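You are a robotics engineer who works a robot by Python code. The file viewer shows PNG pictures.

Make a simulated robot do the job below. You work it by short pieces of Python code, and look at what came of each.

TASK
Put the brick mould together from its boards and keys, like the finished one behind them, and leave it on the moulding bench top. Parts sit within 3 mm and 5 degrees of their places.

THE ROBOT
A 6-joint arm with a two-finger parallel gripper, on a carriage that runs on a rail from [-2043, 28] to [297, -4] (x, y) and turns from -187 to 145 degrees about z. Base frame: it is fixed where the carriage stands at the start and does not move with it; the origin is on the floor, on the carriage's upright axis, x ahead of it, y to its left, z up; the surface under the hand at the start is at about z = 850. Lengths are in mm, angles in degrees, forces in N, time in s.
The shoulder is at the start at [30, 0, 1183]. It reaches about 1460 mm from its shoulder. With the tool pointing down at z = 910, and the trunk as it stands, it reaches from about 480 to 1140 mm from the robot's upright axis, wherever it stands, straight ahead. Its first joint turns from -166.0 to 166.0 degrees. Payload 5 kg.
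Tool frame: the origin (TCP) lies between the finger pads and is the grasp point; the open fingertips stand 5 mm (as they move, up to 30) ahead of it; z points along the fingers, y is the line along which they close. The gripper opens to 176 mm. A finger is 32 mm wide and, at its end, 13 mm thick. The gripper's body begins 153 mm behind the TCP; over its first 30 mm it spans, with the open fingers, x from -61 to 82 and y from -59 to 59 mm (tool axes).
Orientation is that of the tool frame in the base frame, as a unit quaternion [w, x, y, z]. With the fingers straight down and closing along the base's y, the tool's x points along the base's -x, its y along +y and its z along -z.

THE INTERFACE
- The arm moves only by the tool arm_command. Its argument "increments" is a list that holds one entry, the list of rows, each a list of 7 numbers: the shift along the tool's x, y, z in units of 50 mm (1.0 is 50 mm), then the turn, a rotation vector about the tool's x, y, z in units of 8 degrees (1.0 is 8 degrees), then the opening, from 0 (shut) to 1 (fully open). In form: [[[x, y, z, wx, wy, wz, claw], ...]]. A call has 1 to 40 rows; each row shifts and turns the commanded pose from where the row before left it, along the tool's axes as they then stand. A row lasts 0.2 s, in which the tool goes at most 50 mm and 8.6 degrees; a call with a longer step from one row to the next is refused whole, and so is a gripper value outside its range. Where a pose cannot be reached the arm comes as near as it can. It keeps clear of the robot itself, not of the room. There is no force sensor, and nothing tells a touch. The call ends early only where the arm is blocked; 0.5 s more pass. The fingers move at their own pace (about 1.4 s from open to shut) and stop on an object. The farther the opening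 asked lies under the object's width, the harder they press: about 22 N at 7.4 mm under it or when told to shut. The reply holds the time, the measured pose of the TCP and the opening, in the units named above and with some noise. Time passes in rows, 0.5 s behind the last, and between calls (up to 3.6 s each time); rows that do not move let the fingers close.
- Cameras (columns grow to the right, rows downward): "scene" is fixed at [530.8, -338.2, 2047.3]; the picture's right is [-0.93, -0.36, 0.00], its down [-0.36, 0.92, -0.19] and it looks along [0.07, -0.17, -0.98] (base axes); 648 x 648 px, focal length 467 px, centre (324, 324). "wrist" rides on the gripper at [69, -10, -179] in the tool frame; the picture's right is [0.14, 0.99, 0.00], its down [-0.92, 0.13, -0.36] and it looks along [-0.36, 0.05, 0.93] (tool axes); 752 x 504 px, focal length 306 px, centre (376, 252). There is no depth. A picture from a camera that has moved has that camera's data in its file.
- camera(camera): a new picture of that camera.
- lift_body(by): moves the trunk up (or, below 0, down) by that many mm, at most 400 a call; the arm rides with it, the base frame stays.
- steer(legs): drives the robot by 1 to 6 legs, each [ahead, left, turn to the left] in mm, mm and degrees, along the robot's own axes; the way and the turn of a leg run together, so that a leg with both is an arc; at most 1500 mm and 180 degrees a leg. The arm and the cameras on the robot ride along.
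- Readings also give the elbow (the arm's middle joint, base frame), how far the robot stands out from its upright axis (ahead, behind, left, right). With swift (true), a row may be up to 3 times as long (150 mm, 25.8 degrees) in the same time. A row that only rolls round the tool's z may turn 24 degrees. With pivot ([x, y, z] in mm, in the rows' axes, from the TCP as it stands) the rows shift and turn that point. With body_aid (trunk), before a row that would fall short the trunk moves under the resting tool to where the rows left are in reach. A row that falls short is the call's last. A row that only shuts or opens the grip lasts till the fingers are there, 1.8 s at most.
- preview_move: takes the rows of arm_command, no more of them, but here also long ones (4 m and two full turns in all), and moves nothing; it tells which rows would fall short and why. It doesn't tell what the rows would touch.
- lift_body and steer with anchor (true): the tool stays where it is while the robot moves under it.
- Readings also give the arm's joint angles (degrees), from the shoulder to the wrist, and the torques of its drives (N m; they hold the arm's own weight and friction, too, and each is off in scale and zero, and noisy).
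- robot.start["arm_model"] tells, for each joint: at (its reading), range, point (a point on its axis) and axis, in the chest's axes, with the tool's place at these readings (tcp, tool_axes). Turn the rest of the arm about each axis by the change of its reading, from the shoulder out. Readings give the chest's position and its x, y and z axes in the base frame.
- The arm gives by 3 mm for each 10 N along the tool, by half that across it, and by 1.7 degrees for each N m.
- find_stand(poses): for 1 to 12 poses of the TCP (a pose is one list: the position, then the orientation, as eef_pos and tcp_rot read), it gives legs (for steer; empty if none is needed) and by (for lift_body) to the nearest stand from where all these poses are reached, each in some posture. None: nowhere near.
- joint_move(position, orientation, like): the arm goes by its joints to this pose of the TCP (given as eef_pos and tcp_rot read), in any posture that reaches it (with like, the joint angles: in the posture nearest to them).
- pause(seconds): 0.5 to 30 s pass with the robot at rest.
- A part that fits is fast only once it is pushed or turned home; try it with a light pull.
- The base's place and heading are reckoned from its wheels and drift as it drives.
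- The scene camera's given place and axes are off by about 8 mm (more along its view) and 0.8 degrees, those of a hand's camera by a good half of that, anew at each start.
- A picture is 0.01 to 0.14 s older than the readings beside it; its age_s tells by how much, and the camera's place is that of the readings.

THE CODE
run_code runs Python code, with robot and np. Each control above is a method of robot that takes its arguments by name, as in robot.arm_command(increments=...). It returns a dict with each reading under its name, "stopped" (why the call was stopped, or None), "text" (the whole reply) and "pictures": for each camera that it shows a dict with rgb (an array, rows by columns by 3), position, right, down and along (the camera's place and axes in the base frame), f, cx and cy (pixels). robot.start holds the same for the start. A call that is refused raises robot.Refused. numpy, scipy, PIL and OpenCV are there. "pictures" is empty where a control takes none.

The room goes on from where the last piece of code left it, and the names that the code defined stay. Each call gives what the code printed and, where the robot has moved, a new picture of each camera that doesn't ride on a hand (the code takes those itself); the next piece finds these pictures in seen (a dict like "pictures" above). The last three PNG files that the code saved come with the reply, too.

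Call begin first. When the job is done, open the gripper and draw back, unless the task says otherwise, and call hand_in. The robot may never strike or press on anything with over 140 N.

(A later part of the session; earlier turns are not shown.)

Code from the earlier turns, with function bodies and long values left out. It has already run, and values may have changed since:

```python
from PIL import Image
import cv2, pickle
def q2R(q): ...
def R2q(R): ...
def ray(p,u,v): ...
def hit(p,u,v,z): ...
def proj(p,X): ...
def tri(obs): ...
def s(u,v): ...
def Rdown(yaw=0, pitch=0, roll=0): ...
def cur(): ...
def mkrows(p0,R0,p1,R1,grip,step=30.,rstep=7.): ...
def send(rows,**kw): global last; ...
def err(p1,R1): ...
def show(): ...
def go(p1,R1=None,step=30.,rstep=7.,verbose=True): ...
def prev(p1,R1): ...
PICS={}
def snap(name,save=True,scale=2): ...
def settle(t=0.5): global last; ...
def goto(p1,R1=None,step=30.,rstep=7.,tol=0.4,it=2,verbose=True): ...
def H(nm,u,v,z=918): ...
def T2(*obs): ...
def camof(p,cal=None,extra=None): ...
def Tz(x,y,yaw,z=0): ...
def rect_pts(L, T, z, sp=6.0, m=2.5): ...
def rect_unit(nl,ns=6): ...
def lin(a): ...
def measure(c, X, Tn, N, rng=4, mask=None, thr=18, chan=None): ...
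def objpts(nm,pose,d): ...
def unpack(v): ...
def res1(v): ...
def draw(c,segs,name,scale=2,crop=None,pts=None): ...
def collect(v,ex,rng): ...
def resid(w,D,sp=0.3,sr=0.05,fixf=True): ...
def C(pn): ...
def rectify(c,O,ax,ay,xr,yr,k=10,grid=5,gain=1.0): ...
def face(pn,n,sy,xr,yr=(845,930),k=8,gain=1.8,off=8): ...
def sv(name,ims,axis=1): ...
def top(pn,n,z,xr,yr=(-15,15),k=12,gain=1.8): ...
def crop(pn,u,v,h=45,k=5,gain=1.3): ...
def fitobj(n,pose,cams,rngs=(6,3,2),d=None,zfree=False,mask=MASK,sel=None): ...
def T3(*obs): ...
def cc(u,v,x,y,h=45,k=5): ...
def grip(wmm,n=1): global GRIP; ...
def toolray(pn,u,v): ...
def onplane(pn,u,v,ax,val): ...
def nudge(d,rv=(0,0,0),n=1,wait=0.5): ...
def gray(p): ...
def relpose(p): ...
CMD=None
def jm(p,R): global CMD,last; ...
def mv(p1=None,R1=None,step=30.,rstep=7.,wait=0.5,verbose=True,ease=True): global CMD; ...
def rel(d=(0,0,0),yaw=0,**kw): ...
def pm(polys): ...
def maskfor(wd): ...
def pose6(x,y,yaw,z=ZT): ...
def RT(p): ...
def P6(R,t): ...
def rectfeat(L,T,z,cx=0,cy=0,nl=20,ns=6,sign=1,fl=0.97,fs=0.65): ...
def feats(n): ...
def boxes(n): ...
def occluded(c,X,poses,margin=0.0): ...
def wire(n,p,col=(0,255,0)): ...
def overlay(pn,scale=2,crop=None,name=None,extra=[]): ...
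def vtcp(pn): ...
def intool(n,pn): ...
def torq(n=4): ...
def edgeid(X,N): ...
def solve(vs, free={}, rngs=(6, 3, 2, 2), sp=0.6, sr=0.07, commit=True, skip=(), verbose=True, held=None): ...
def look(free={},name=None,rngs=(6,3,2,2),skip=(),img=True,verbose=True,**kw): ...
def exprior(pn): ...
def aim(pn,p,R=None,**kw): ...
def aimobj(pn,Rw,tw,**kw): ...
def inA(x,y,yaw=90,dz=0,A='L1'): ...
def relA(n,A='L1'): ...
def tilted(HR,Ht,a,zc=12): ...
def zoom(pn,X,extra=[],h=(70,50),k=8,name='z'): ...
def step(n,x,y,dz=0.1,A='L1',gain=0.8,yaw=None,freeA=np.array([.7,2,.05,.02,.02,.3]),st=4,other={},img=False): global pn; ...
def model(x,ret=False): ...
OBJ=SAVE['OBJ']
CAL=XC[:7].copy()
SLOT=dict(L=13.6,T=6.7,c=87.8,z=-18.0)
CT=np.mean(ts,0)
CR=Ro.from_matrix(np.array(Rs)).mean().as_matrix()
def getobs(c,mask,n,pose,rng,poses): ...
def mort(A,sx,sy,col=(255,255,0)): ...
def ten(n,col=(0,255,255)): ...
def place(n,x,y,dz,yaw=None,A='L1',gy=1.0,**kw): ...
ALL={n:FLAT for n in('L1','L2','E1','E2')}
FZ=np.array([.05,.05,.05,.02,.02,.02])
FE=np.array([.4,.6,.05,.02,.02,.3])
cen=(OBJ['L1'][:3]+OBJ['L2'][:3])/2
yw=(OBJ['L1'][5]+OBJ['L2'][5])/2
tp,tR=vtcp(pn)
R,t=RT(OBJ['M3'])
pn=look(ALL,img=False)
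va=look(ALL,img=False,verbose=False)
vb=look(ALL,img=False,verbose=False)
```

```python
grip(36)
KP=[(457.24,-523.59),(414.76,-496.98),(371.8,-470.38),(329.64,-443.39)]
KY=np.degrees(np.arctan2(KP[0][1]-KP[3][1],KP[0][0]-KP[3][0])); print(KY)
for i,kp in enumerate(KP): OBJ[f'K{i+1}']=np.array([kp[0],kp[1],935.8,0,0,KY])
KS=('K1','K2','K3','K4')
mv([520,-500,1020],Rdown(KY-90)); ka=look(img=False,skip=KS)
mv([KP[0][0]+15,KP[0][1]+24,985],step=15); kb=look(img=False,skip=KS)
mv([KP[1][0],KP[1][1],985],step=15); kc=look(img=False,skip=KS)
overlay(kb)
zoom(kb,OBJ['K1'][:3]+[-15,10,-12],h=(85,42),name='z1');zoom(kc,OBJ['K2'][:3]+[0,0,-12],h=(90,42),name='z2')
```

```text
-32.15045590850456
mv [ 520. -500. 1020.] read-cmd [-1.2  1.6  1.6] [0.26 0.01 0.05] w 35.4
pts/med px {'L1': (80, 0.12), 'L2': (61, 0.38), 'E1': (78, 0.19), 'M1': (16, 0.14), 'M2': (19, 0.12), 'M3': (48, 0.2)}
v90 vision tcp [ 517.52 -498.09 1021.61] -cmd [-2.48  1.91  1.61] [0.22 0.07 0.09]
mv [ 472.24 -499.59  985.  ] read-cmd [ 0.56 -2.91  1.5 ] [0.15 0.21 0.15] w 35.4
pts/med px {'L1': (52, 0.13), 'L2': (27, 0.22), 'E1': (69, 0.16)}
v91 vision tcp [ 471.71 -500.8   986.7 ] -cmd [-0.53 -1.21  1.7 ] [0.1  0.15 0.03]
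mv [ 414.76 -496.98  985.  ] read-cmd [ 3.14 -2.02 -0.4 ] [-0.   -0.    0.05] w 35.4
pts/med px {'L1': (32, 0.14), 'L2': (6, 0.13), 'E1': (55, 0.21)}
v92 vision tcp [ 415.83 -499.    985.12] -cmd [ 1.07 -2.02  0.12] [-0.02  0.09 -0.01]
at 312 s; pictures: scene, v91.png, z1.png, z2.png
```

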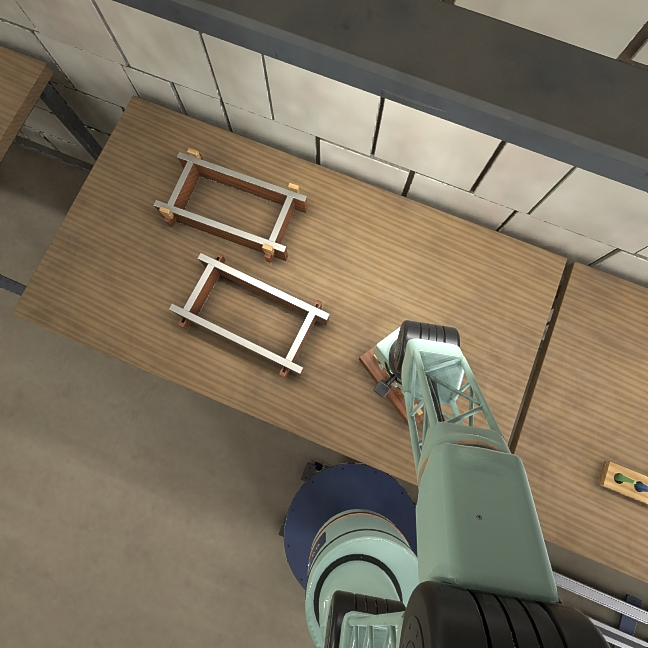

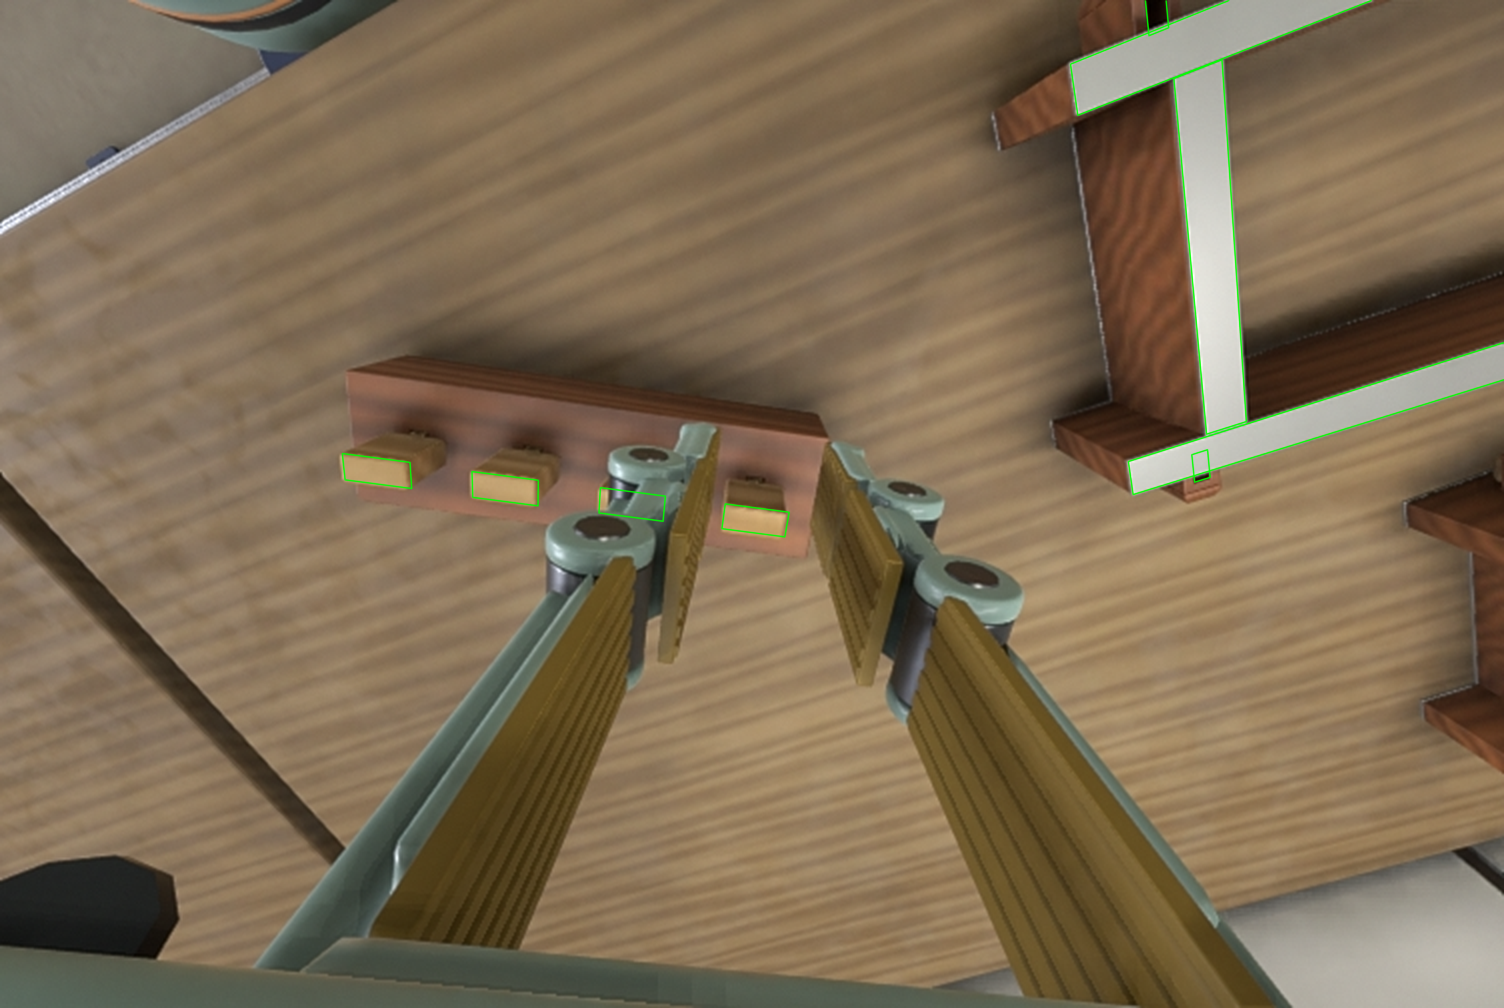

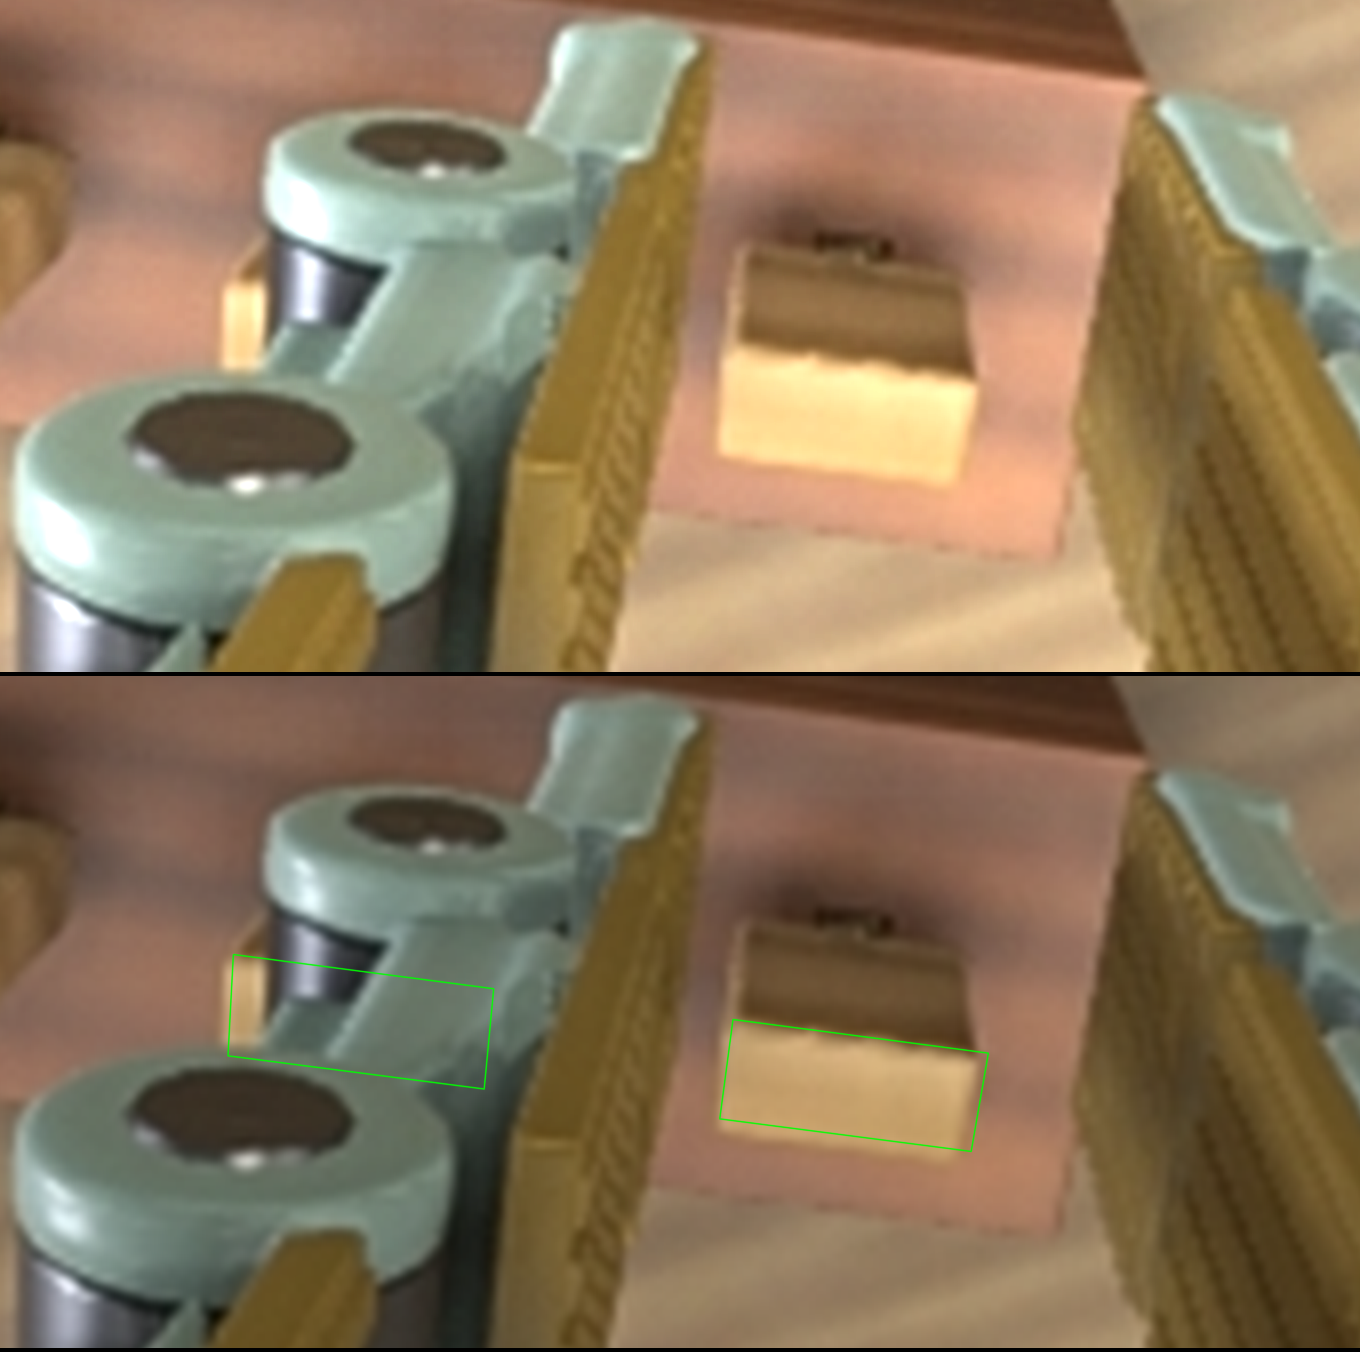

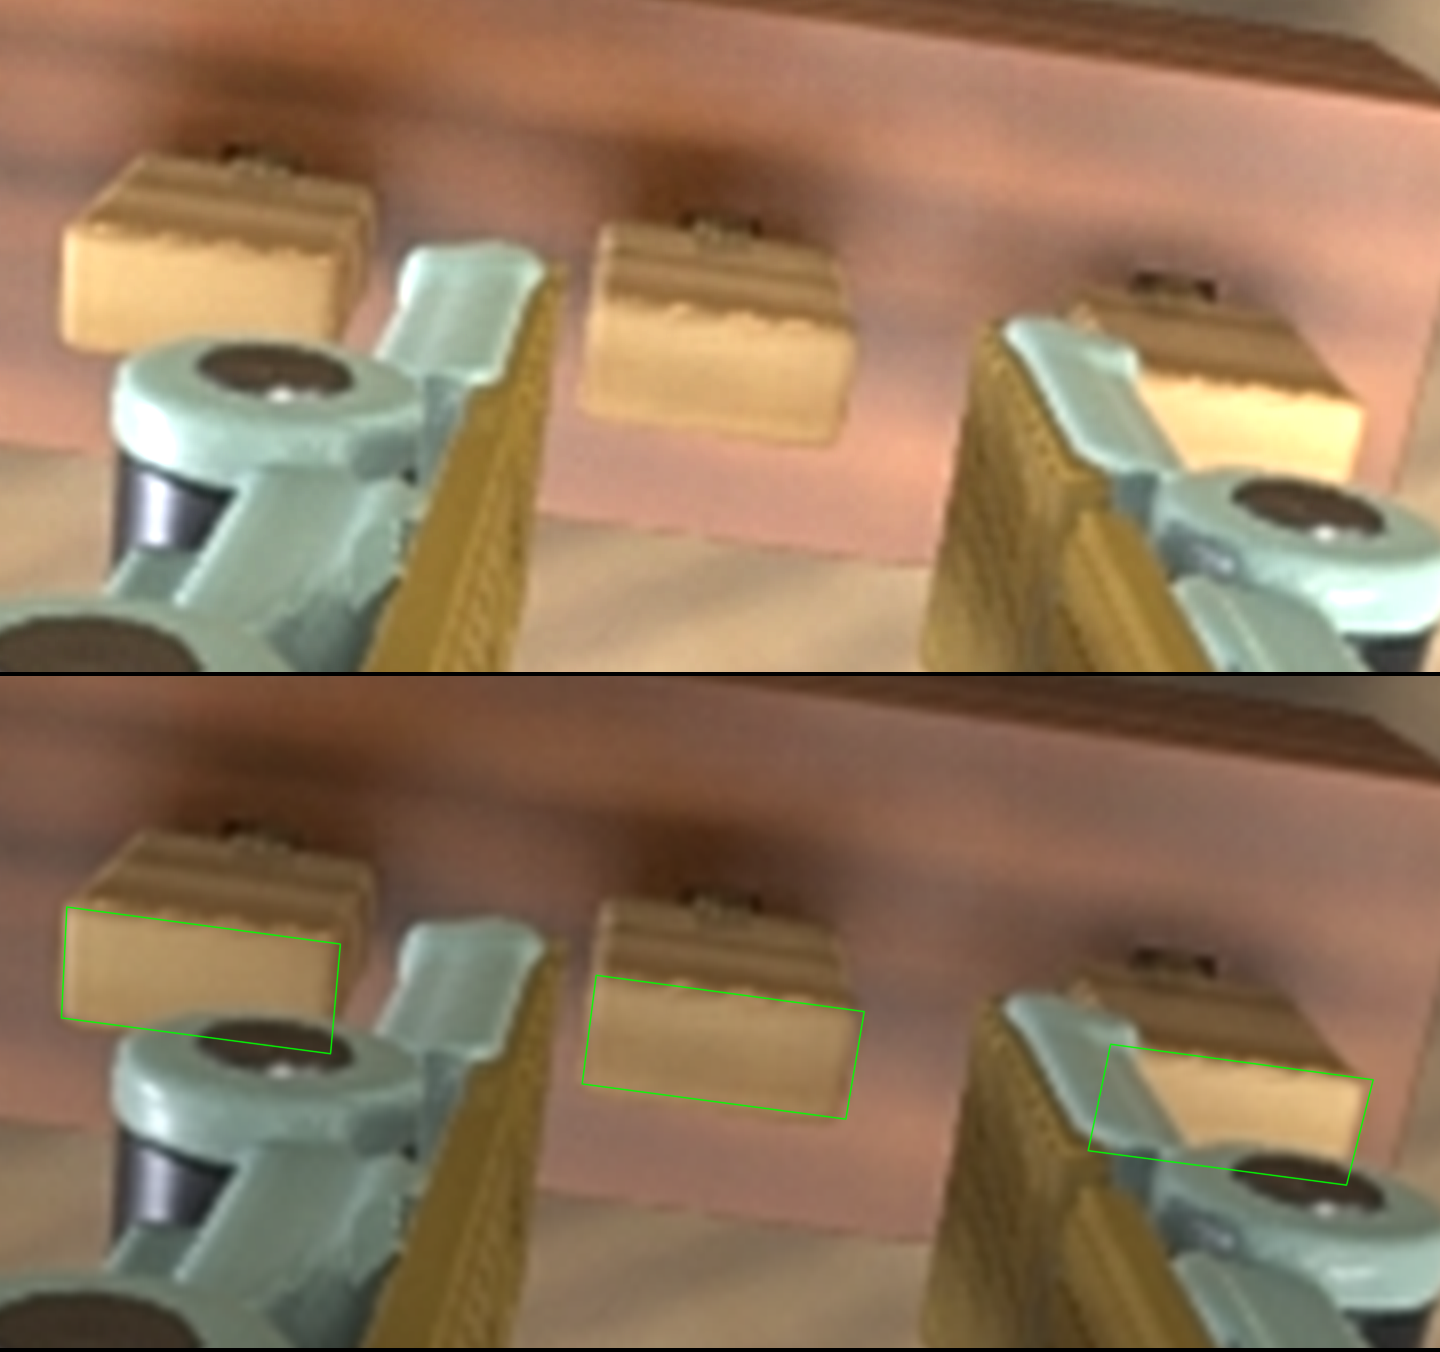

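```python
KEY=dict(L=25.0,T=11.3)
FK=np.array([2,2,1.5,.5,.5,3])
mv([KP[1][0]-35,KP[1][1]-50,1000],step=15); kd=look(img=False,skip=KS)
solve([ka,kb,kc,kd],{k:FK for k in KS})
def kaim(k,z,off=0.3):
    p=OBJ[k]; R=CMD[1]; return np.array([p[0],p[1],z])-off*R[:,1]
mv(kaim('K1',985),step=15); pn=look(img=False)
aim(pn,kaim('K1',970),step=8); pn=look(img=False); print(P6(*intool('K1',pn)))
zoom(pn,OBJ['K1'][:3]+[0,0,-12],h=(70,42),name='z1')
```

```text
mv [ 379.76 -546.98 1000.  ] read-cmd [ 0.54 -1.22  0.3 ] [-0.   -0.    0.05] w 35.4
pts/med px {'L1': (26, 0.1), 'E1': (40, 0.12)}
v93 vision tcp [ 379.77 -546.98 1000.5 ] -cmd [ 0.01 -0.    0.5 ] [0.   0.06 0.01]
pts/med px {'L1': (190, 0.12), 'L2': (94, 0.37), 'E1': (243, 0.18), 'M1': (16, 0.13), 'M2': (19, 0.14), 'M3': (48, 0.22), 'K2': (48, 0.45), 'K3': (86, 0.34), 'K4': (96, 0.36), 'K1': (56, 0.26)}
   K1 [ 456.48 -523.19  937.48   -0.05    0.02  -32.27] d [-0.76  0.4   1.68 -0.05  0.02 -0.11] sd [0.17 0.24 0.64 0.5  0.47 0.29]
   K2 [ 414.21 -496.28  937.96   -0.06    0.21  -31.92] d [-0.55  0.7   2.16 -0.06  0.21  0.23] sd [0.21 0.19 0.62 0.5  0.48 0.29]
   K3 [ 372.3  -469.77  938.18   -0.09    0.18  -31.76] d [ 0.5   0.61  2.38 -0.09  0.18  0.39] sd [0.29 0.15 0.59 0.49 0.44 0.25]
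   K4 [ 330.63 -443.3   938.82   -0.05    0.39  -31.57] d [ 0.99  0.09  3.02 -0.05  0.39  0.58] sd [0.42 0.15 0.64 0.48 0.42 0.23]
mv [ 456.23 -523.03  985.  ] read-cmd [-0.03 -1.57  1.7 ] [-0.1  -0.06  0.05] w 35.4
pts/med px {'L1': (47, 0.14), 'E1': (55, 0.09), 'K1': (10, 0.53), 'K2': (13, 0.21), 'K3': (24, 0.3), 'K4': (24, 0.18)}
v94 vision tcp [ 455.28 -523.49  986.73] -cmd [-0.95 -0.46  1.73] [0.   0.05 0.02]
mv [ 457.18 -522.57  968.27] read-cmd [ 0.52 -0.53  1.43] [-0.1  -0.06  0.05] w 35.4
pts/med px {'L1': (42, 0.11), 'E1': (52, 0.1), 'K1': (10, 0.97), 'K2': (10, 0.3), 'K3': (24, 0.48), 'K4': (24, 0.37)}
v95 vision tcp [ 457.25 -522.44  969.76] -cmd [0.07 0.13 1.49] [-0.    0.15 -0.01]
[  -1.     -0.18   32.28 -179.97    0.11   90.11]
at 318 s; pictures: scene, z1.png
```

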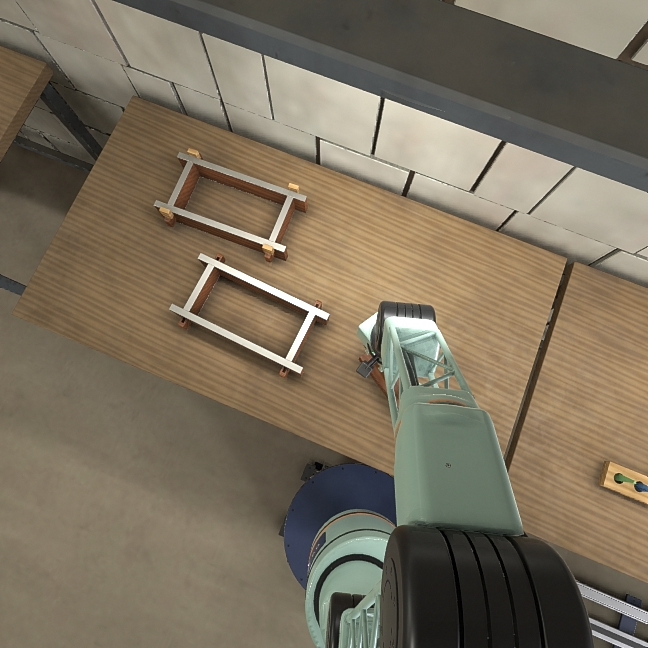

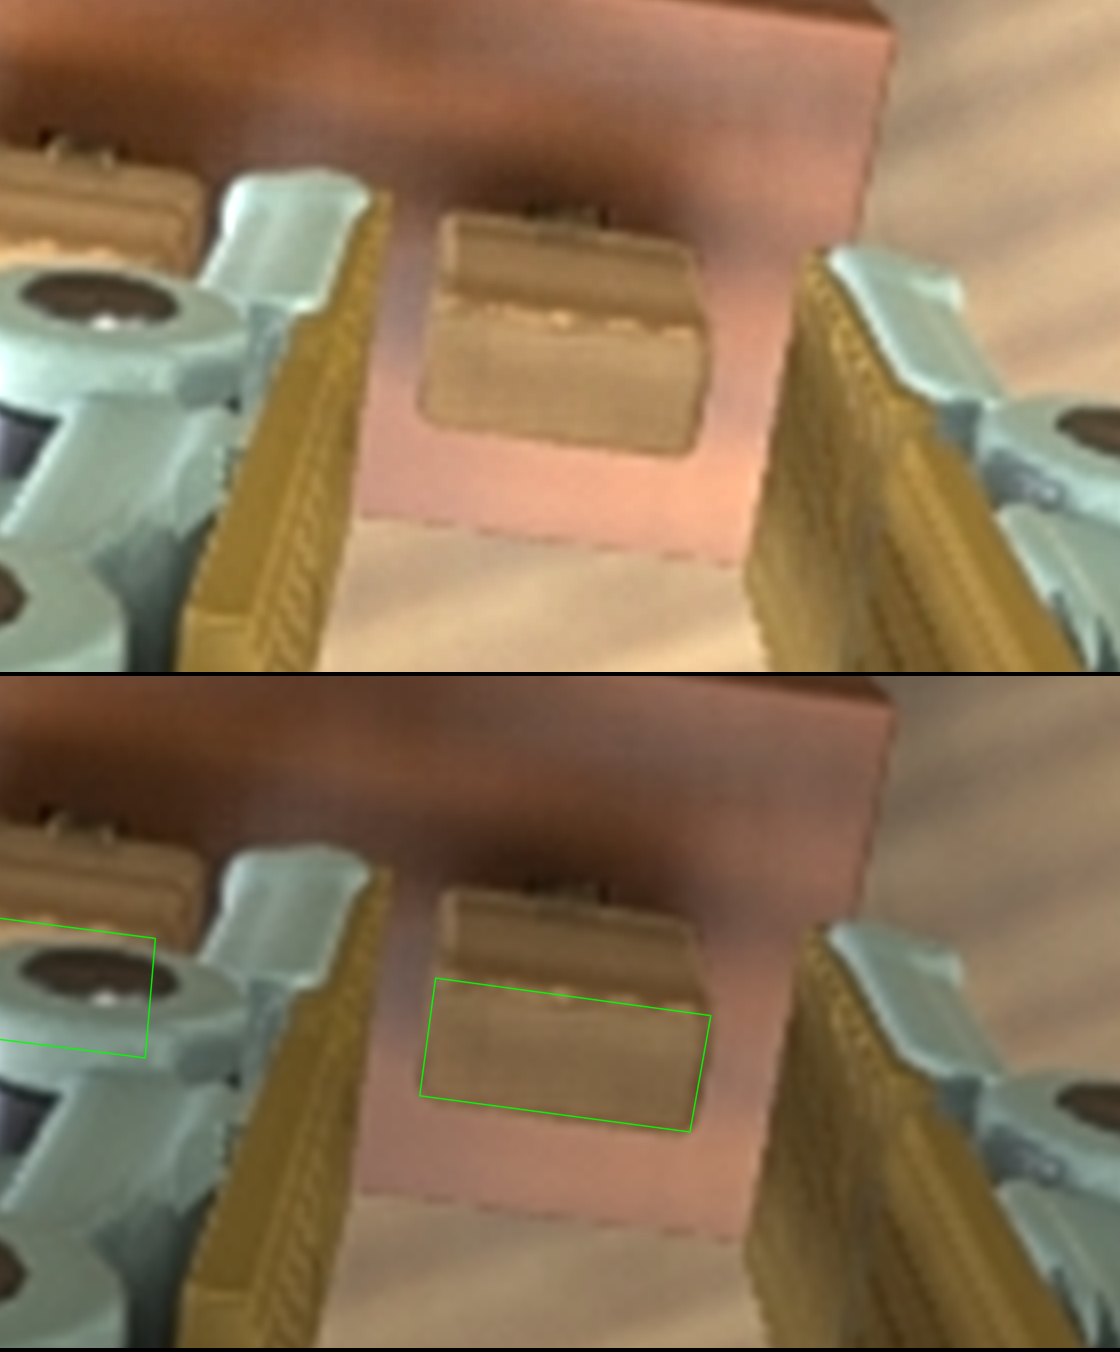

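```python
aim(pn,kaim('K1',956),step=5); pn=look(img=False,skip=('K1',)); print(P6(*intool('K1',pn)))
grip(29); grip(0); settle(2.0); show(); pg=look(img=False,skip=('K1',))
rel((0,0,8),step=2); p8=look(img=False,skip=('K1',))
def cr(pn,box=(330,185,440,285),k=6,gain=1.3):
    im=Image.fromarray(PICS[pn]['rgb']).crop(box).resize(((box[2]-box[0])*k,(box[3]-box[1])*k),Image.BICUBIC)
    return np.clip(np.array(im)*gain,0,255).astype(np.uint8)
rel((0,0,14),step=3); p22=look(img=False,skip=('K1',))
sv('z',[sv(None,[cr(pn),cr(pg)]),sv(None,[cr(p8),cr(p22)])],0)
```

```text
mv [ 456.16 -523.15  954.51] read-cmd [ 1.24  0.95 -1.41] [-0.1  -0.06  0.05] w 35.4
pts/med px {'L1': (36, 0.12), 'E1': (49, 0.13), 'K2': (7, 0.12), 'K3': (24, 0.33), 'K4': (24, 0.24)}
v96 vision tcp [ 455.53 -522.54  954.26] -cmd [-0.62  0.61 -0.25] [ 0.06 -0.01  0.02]
[ -0.06   1.15  16.78 179.89   0.    90.13]
t 323.7 pos [ 457.4 -522.3  953.1] q [0.001, 0.875, 0.484, 0.0] w 25.9 J [74.1, 20.6, 0.0, 130.1, -0.1, 29.3, 47.9] T [0.9, -43.89, -0.32, -14.29, -0.1, 0.34, 0.08]
pts/med px {'L1': (36, 0.13), 'E1': (49, 0.14), 'K2': (12, 0.35), 'K3': (24, 0.32), 'K4': (24, 0.19)}
v97 vision tcp [ 455.54 -522.5   954.31] -cmd [-0.61  0.65 -0.2 ] [ 0.06 -0.    0.01]
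mv [ 456.16 -523.15  962.51] read-cmd [-0.36 -2.15  1.29] [-0.1  -0.06  0.05] w 25.9
pts/med px {'L1': (38, 0.11), 'E1': (52, 0.1), 'K2': (14, 0.43), 'K3': (24, 0.25), 'K4': (24, 0.14)}
v98 vision tcp [ 454.61 -523.19  963.35] -cmd [-1.55 -0.04  0.84] [-0.    0.07 -0.01]
mv [ 456.16 -523.15  976.51] read-cmd [-0.26 -0.65  1.09] [-0.1  -0.06  0.05] w 25.9
pts/med px {'L1': (44, 0.12), 'E1': (54, 0.16), 'K2': (14, 0.39), 'K3': (24, 0.27), 'K4': (24, 0.23)}
v99 vision tcp [ 455.48 -522.47  977.28] -cmd [-0.67  0.68  0.77] [-0.02  0.09  0.  ]
at 327 s; pictures: scene, z.png
```

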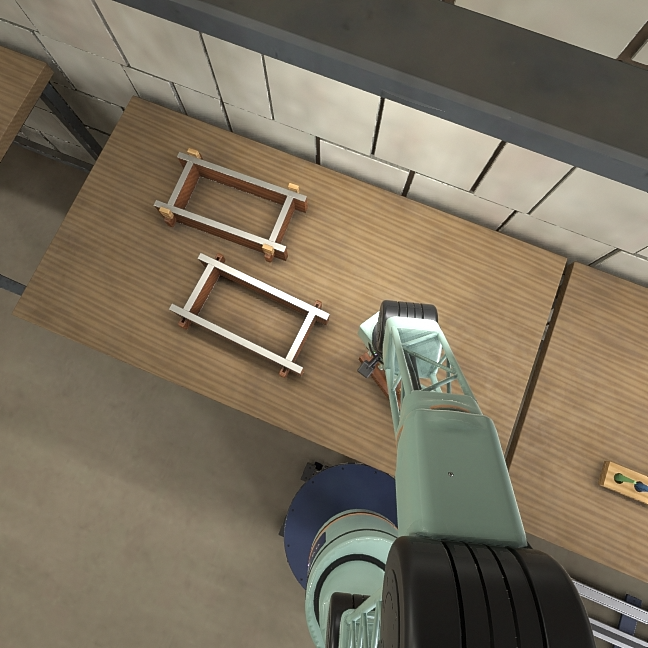

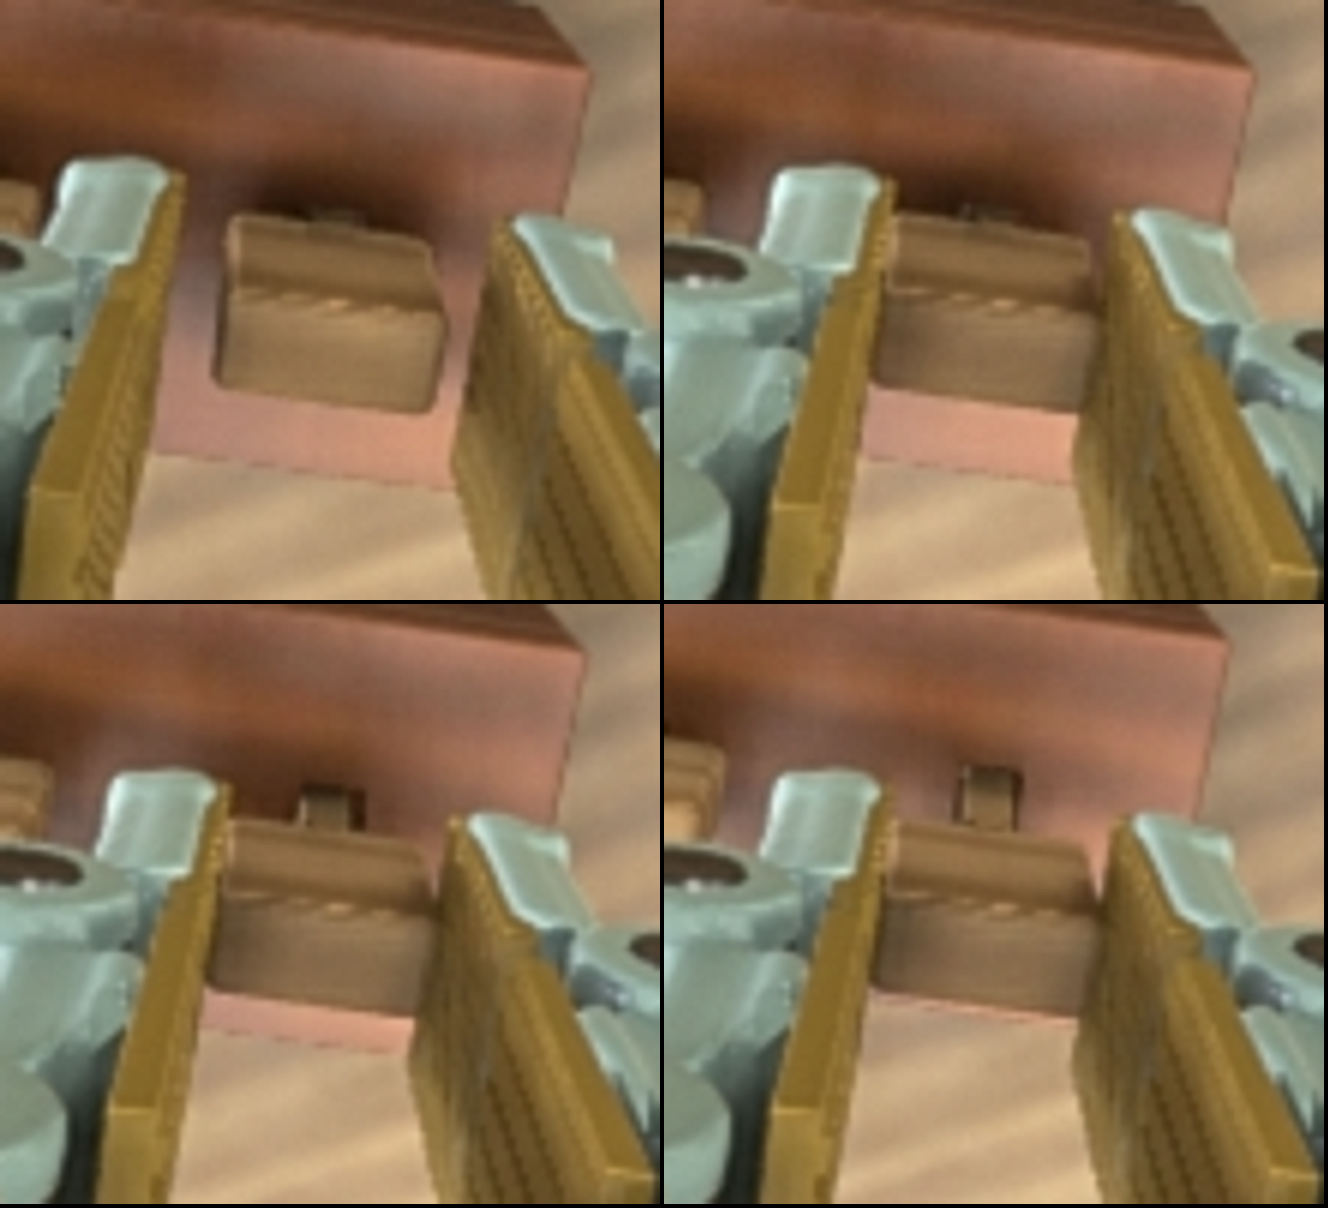

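```python
L_=[]
for dz in (7,7,7,7,12,25):
    rel((0,0,dz),step=4,verbose=False); L_.append(look(img=False,skip=('K1',),verbose=False))
sv('z',[sv(None,[cr(p,(360,180,420,260),8) for p in L_[:3]]),sv(None,[cr(p,(360,180,420,260),8) for p in L_[3:]])],0)
```

```text
v100 vision tcp [ 455.61 -522.73  983.61] -cmd [-0.55  0.42  0.09] [0.01 0.05 0.01]
v101 vision tcp [ 455.71 -523.02  991.27] -cmd [-0.45  0.13  0.76] [-0.07  0.11 -0.02]
v102 vision tcp [ 455.93 -523.9   998.37] -cmd [-0.23 -0.75  0.86] [-0.01  0.06  0.01]
v103 vision tcp [ 456.02 -523.73 1005.69] -cmd [-0.14 -0.57  1.18] [-0.04  0.13 -0.02]
v104 vision tcp [ 454.84 -523.25 1017.05] -cmd [-1.32 -0.09  0.54] [-0.04  0.01  0.02]
v105 vision tcp [ 455.85 -522.55 1042.13] -cmd [-0.31  0.61  0.62] [-0.05 -0.02  0.04]
at 336 s; pictures: scene, z.png
```

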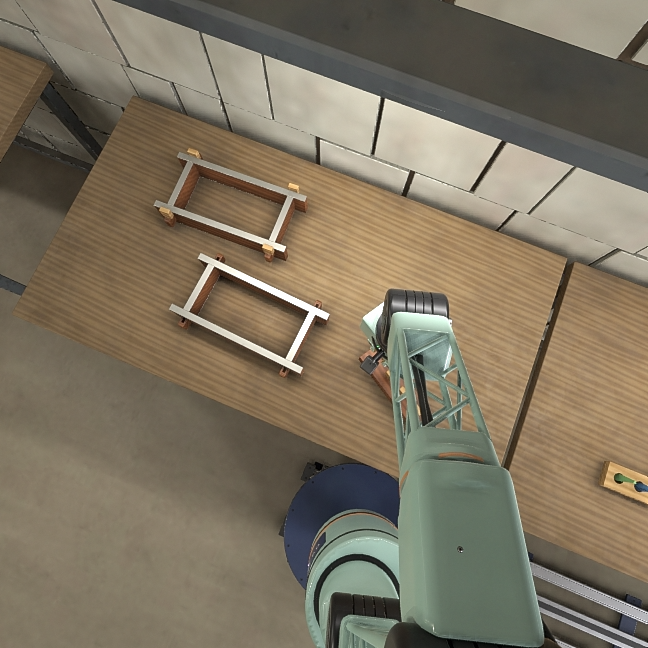

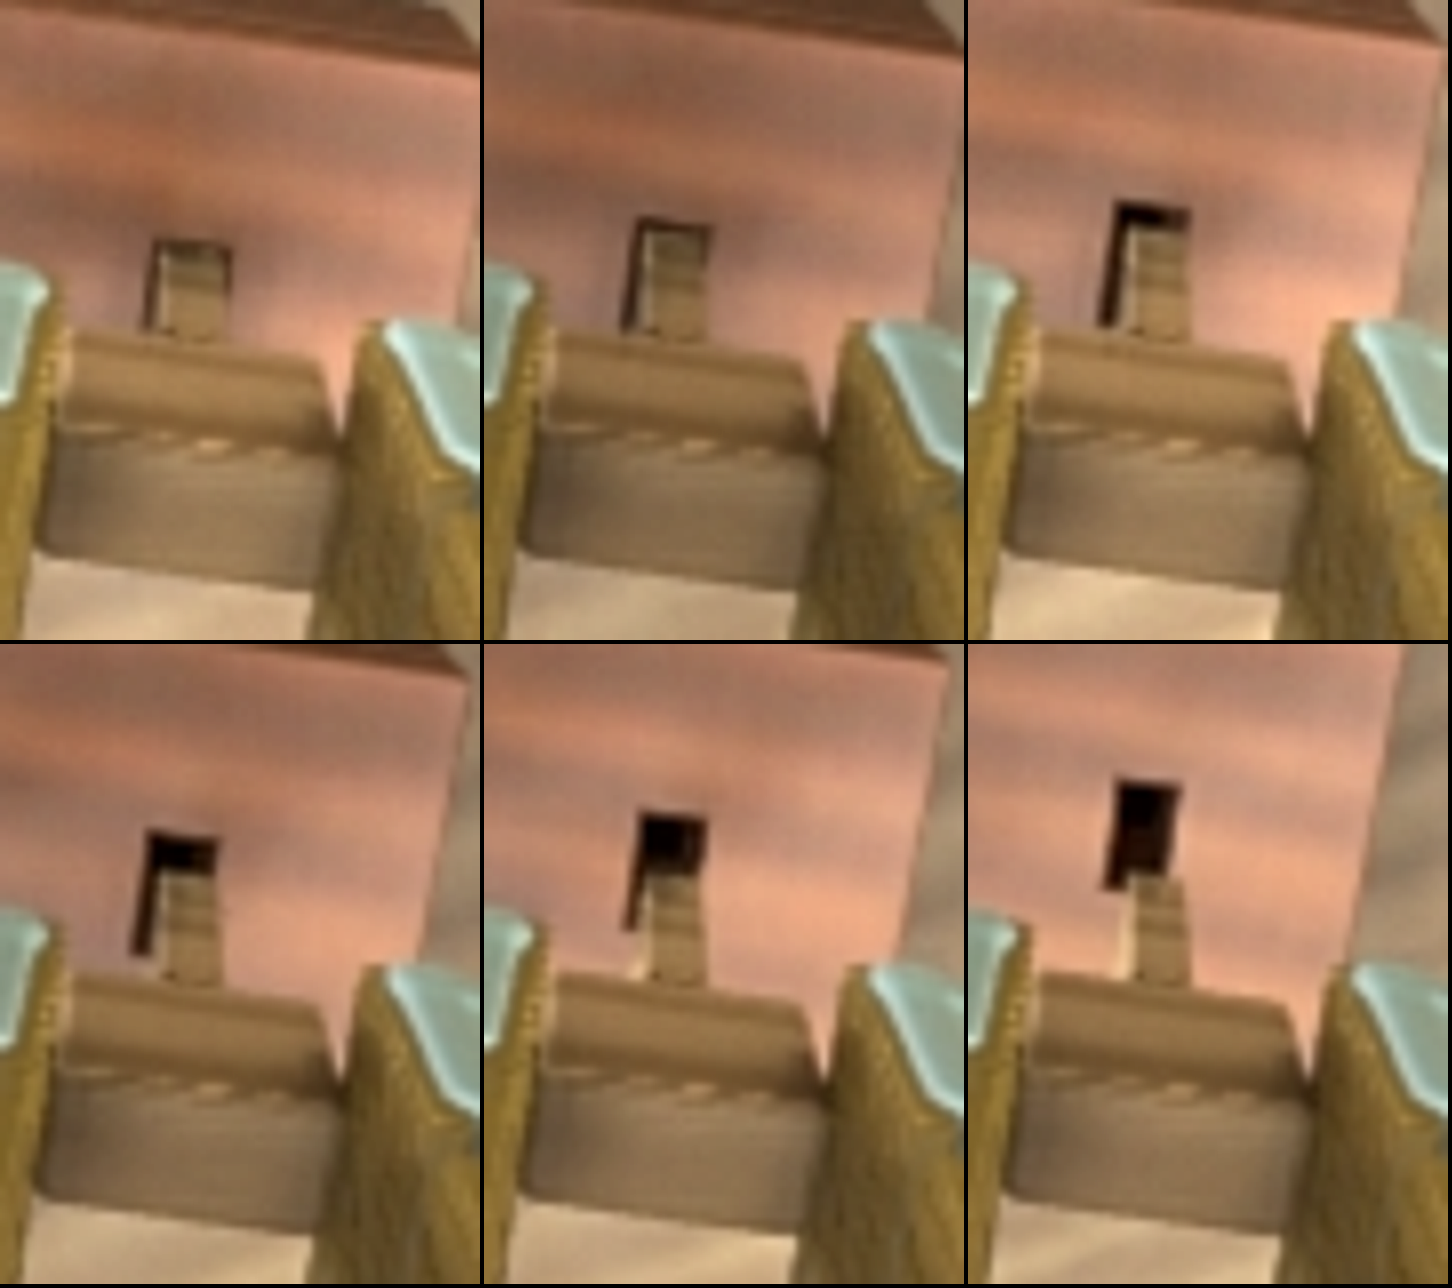

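```python
def tray(u,v):
    d=CR@np.array([(u-376)/(305.6+CAL[6]),(v-252)/(305.6+CAL[6]),1]); return CT,d
def tpl(u,v,ax,val):
    o,d=tray(u,v); return o+d*(val-o[ax])/d[ax]
def px(x,y): return (360+(x-968)/8,180+(y-644)/8)
for z in (17,18.5): print('top z',z,'front',tpl(*px(1170,1085),2,z),'back',tpl(*px(1150,1215),2,z))
for xf in (5.0,5.7,6.4):
    print('xf',xf,'head bottom',tpl(*px(1165,986),0,xf),'shank end L/R',tpl(*px(1130,872),0,xf),tpl(*px(1181,879),0,xf),'shank root',tpl(*px(1133,980),0,xf),tpl(*px(1192,987),0,xf))
c=C('v105'); hs=np.array([hit(c,*px(*a),901) for a in [(1115,778),(1181,786),(1104,888)]]); print(hs,np.linalg.norm(hs[0]-hs[1]),np.linalg.norm(hs[0]-hs[2]))
hc=(hs[1]+hs[2])/2
for p in ('v97','v99','v100','v101','v102'):
    tp,tR=vtcp(p); print(p,tR.T@(hc-tp))
```

```text
top z 17 front [ 5.96  0.33 17.  ] back [-5.83  0.38 17.  ]
top z 18.5 front [ 5.48  0.45 18.5 ] back [-6.41  0.5  18.5 ]
xf 5.0 head bottom [ 5.    0.93 50.87] shank end L/R [ 5.   -1.91 96.95] [ 5.    3.99 96.95] shank root [ 5.   -2.19 51.47] [ 5.    3.62 51.82]
xf 5.7 head bottom [ 5.7   0.76 48.35] shank end L/R [ 5.7  -2.05 93.92] [ 5.7   3.78 93.92] shank root [ 5.7  -2.33 48.94] [ 5.7   3.42 49.29]
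xf 6.4 head bottom [ 6.4   0.59 45.82] shank end L/R [ 6.4  -2.19 90.89] [ 6.4   3.58 90.89] shank root [ 6.4  -2.46 46.41] [ 6.4   3.22 46.75]
[[ 456.5  -514.9   901.  ]
 [ 463.96 -519.4   901.  ]
 [ 449.19 -527.71  901.  ]] 8.714874222137151 14.748650001006776
v97 [-0.39  1.46 53.31]
v99 [-0.26  1.58 76.28]
v100 [-0.15  1.32 82.6 ]
v101 [ 0.19  1.1  90.27]
v102 [ 0.7   0.44 97.37]
at 336 s; pictures: none, as the robot has not moved
```

```python
_maskfor=maskfor
def maskfor(wd):
    M=_maskfor(wd)
    if 24<wd<27.5:
        cv2.fillPoly(M,[np.array([(376,205),(390,206),(392,221),(410,224),(410,260),(358,256),(362,216),(376,218)],np.int32)],0)
    return M
_solve=solve
del OBJ['K1']
def slotc(n,sg):
    R,t=RT(OBJ[n]); return R@[sg*SLOT['c'],0,SLOT['z']]+t
TIP=np.array([0.0,0.85,93.])
def tiprel(n,sg,pn_=None):
    # tip relative to slot: (outward along the tenon, across = tool y, height over the tenon top)
    tp,tR=vtcp(pn_ or pn); d=tp+tR@TIP-slotc(n,sg); R,_=RT(OBJ[n]); ox=sg*R[:,0]; oy=np.cross([0,0,-1.],ox)
    return np.array([d@ox,d@oy,d[2]]),ox,oy
def kmove(n,sg,tgt,g=1.0,st=4,free={},gz=1.0):
    global pn
    r_,ox,oy=tiprel(n,sg); e=np.array(tgt,float)-r_
    rel(ox*e[0]*g+oy*e[1]*g+np.array([0,0,e[2]*gz]),step=st,verbose=False)
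    pn=look(free,img=False,verbose=False); print('    tip rel',tiprel(n,sg)[0])
def kz(n,sg,pns,name='z'):
    ims=[]
    for p in pns:
        a=cr(p,(350,175,420,260),8,1.4)
        c=C(p); R,t=RT(OBJ[n]); c4=[R@[sg*SLOT['c']+i*6.85,j*3.6,SLOT['z']]+t for i,j in[(-1,-1),(1,-1),(1,1),(-1,1)]]
        b=a.copy(); u=(proj(c,np.array(c4))-[350,175])*8; cv2.polylines(b,[np.round(u*16).astype(np.int32)],True,(0,255,0),1,cv2.LINE_AA,4)
        tp,tR=vtcp(p); dz=(tp+tR@TIP)[2]-slotc(n,sg)[2]
        c4=[tp+tR@(TIP+[i*5.9,j*2.9,dz]) for i,j in[(-1,-1),(1,-1),(1,1),(-1,1)]]
        u=(proj(c,np.array(c4))-[350,175])*8; cv2.polylines(b,[np.round(u*16).astype(np.int32)],True,(255,255,0),1,cv2.LINE_AA,4)
        ims.append(sv(None,[a,b],0))
    sv(name,ims)
n_,sg='E1',1
s_=slotc(n_,sg); yw=OBJ[n_][5]+180*(sg>0); yw=(yw+180)%360-180; print(s_,yw)
mv([s_[0]+1,s_[1]+2,1045],Rdown(yw),step=15,rstep=3); pn=look(img=False); print(tiprel(n_,sg)[0])
kmove(n_,sg,(2.5,0,28)); p1=pn
kmove(n_,sg,(2.0,0,12),g=0.7); p2=pn
overlay(pn); kz(n_,sg,[p1,p2])
```

```text
[ 656.71 -416.93  905.54] -94.45036484788557
mv [ 657.71 -414.93 1045.  ] read-cmd [-1.11 -0.67 -1.1 ] [-0.1  -0.4  -0.17] w 25.9
pts/med px {'L1': (76, 0.18), 'L2': (95, 0.12), 'E1': (47, 0.09), 'E2': (62, 0.09), 'M1': (61, 0.12), 'M2': (32, 0.14), 'M3': (32, 0.04), 'M4': (48, 0.25), 'K2': (24, 0.4), 'K3': (24, 0.25), 'K4': (24, 0.38)}
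v106 vision tcp [ 655.34 -415.09 1045.3 ] -cmd [-2.37 -0.16  0.3 ] [-0.13 -0.24 -0.16]
[ 1.54 -0.25 46.76]
v107 vision tcp [ 656.32 -413.77 1027.15] -cmd [-1.71  0.22  0.92] [-0.15 -0.21 -0.17]
    tip rel [ 2.91  0.58 28.62]
v108 vision tcp [ 655.6  -414.58 1009.46] -cmd [-1.98  0.01 -0.16] [-0.17 -0.19 -0.18]
    tip rel [ 2.   -0.1  10.92]
at 344 s; pictures: scene, v108.png, z.png
```

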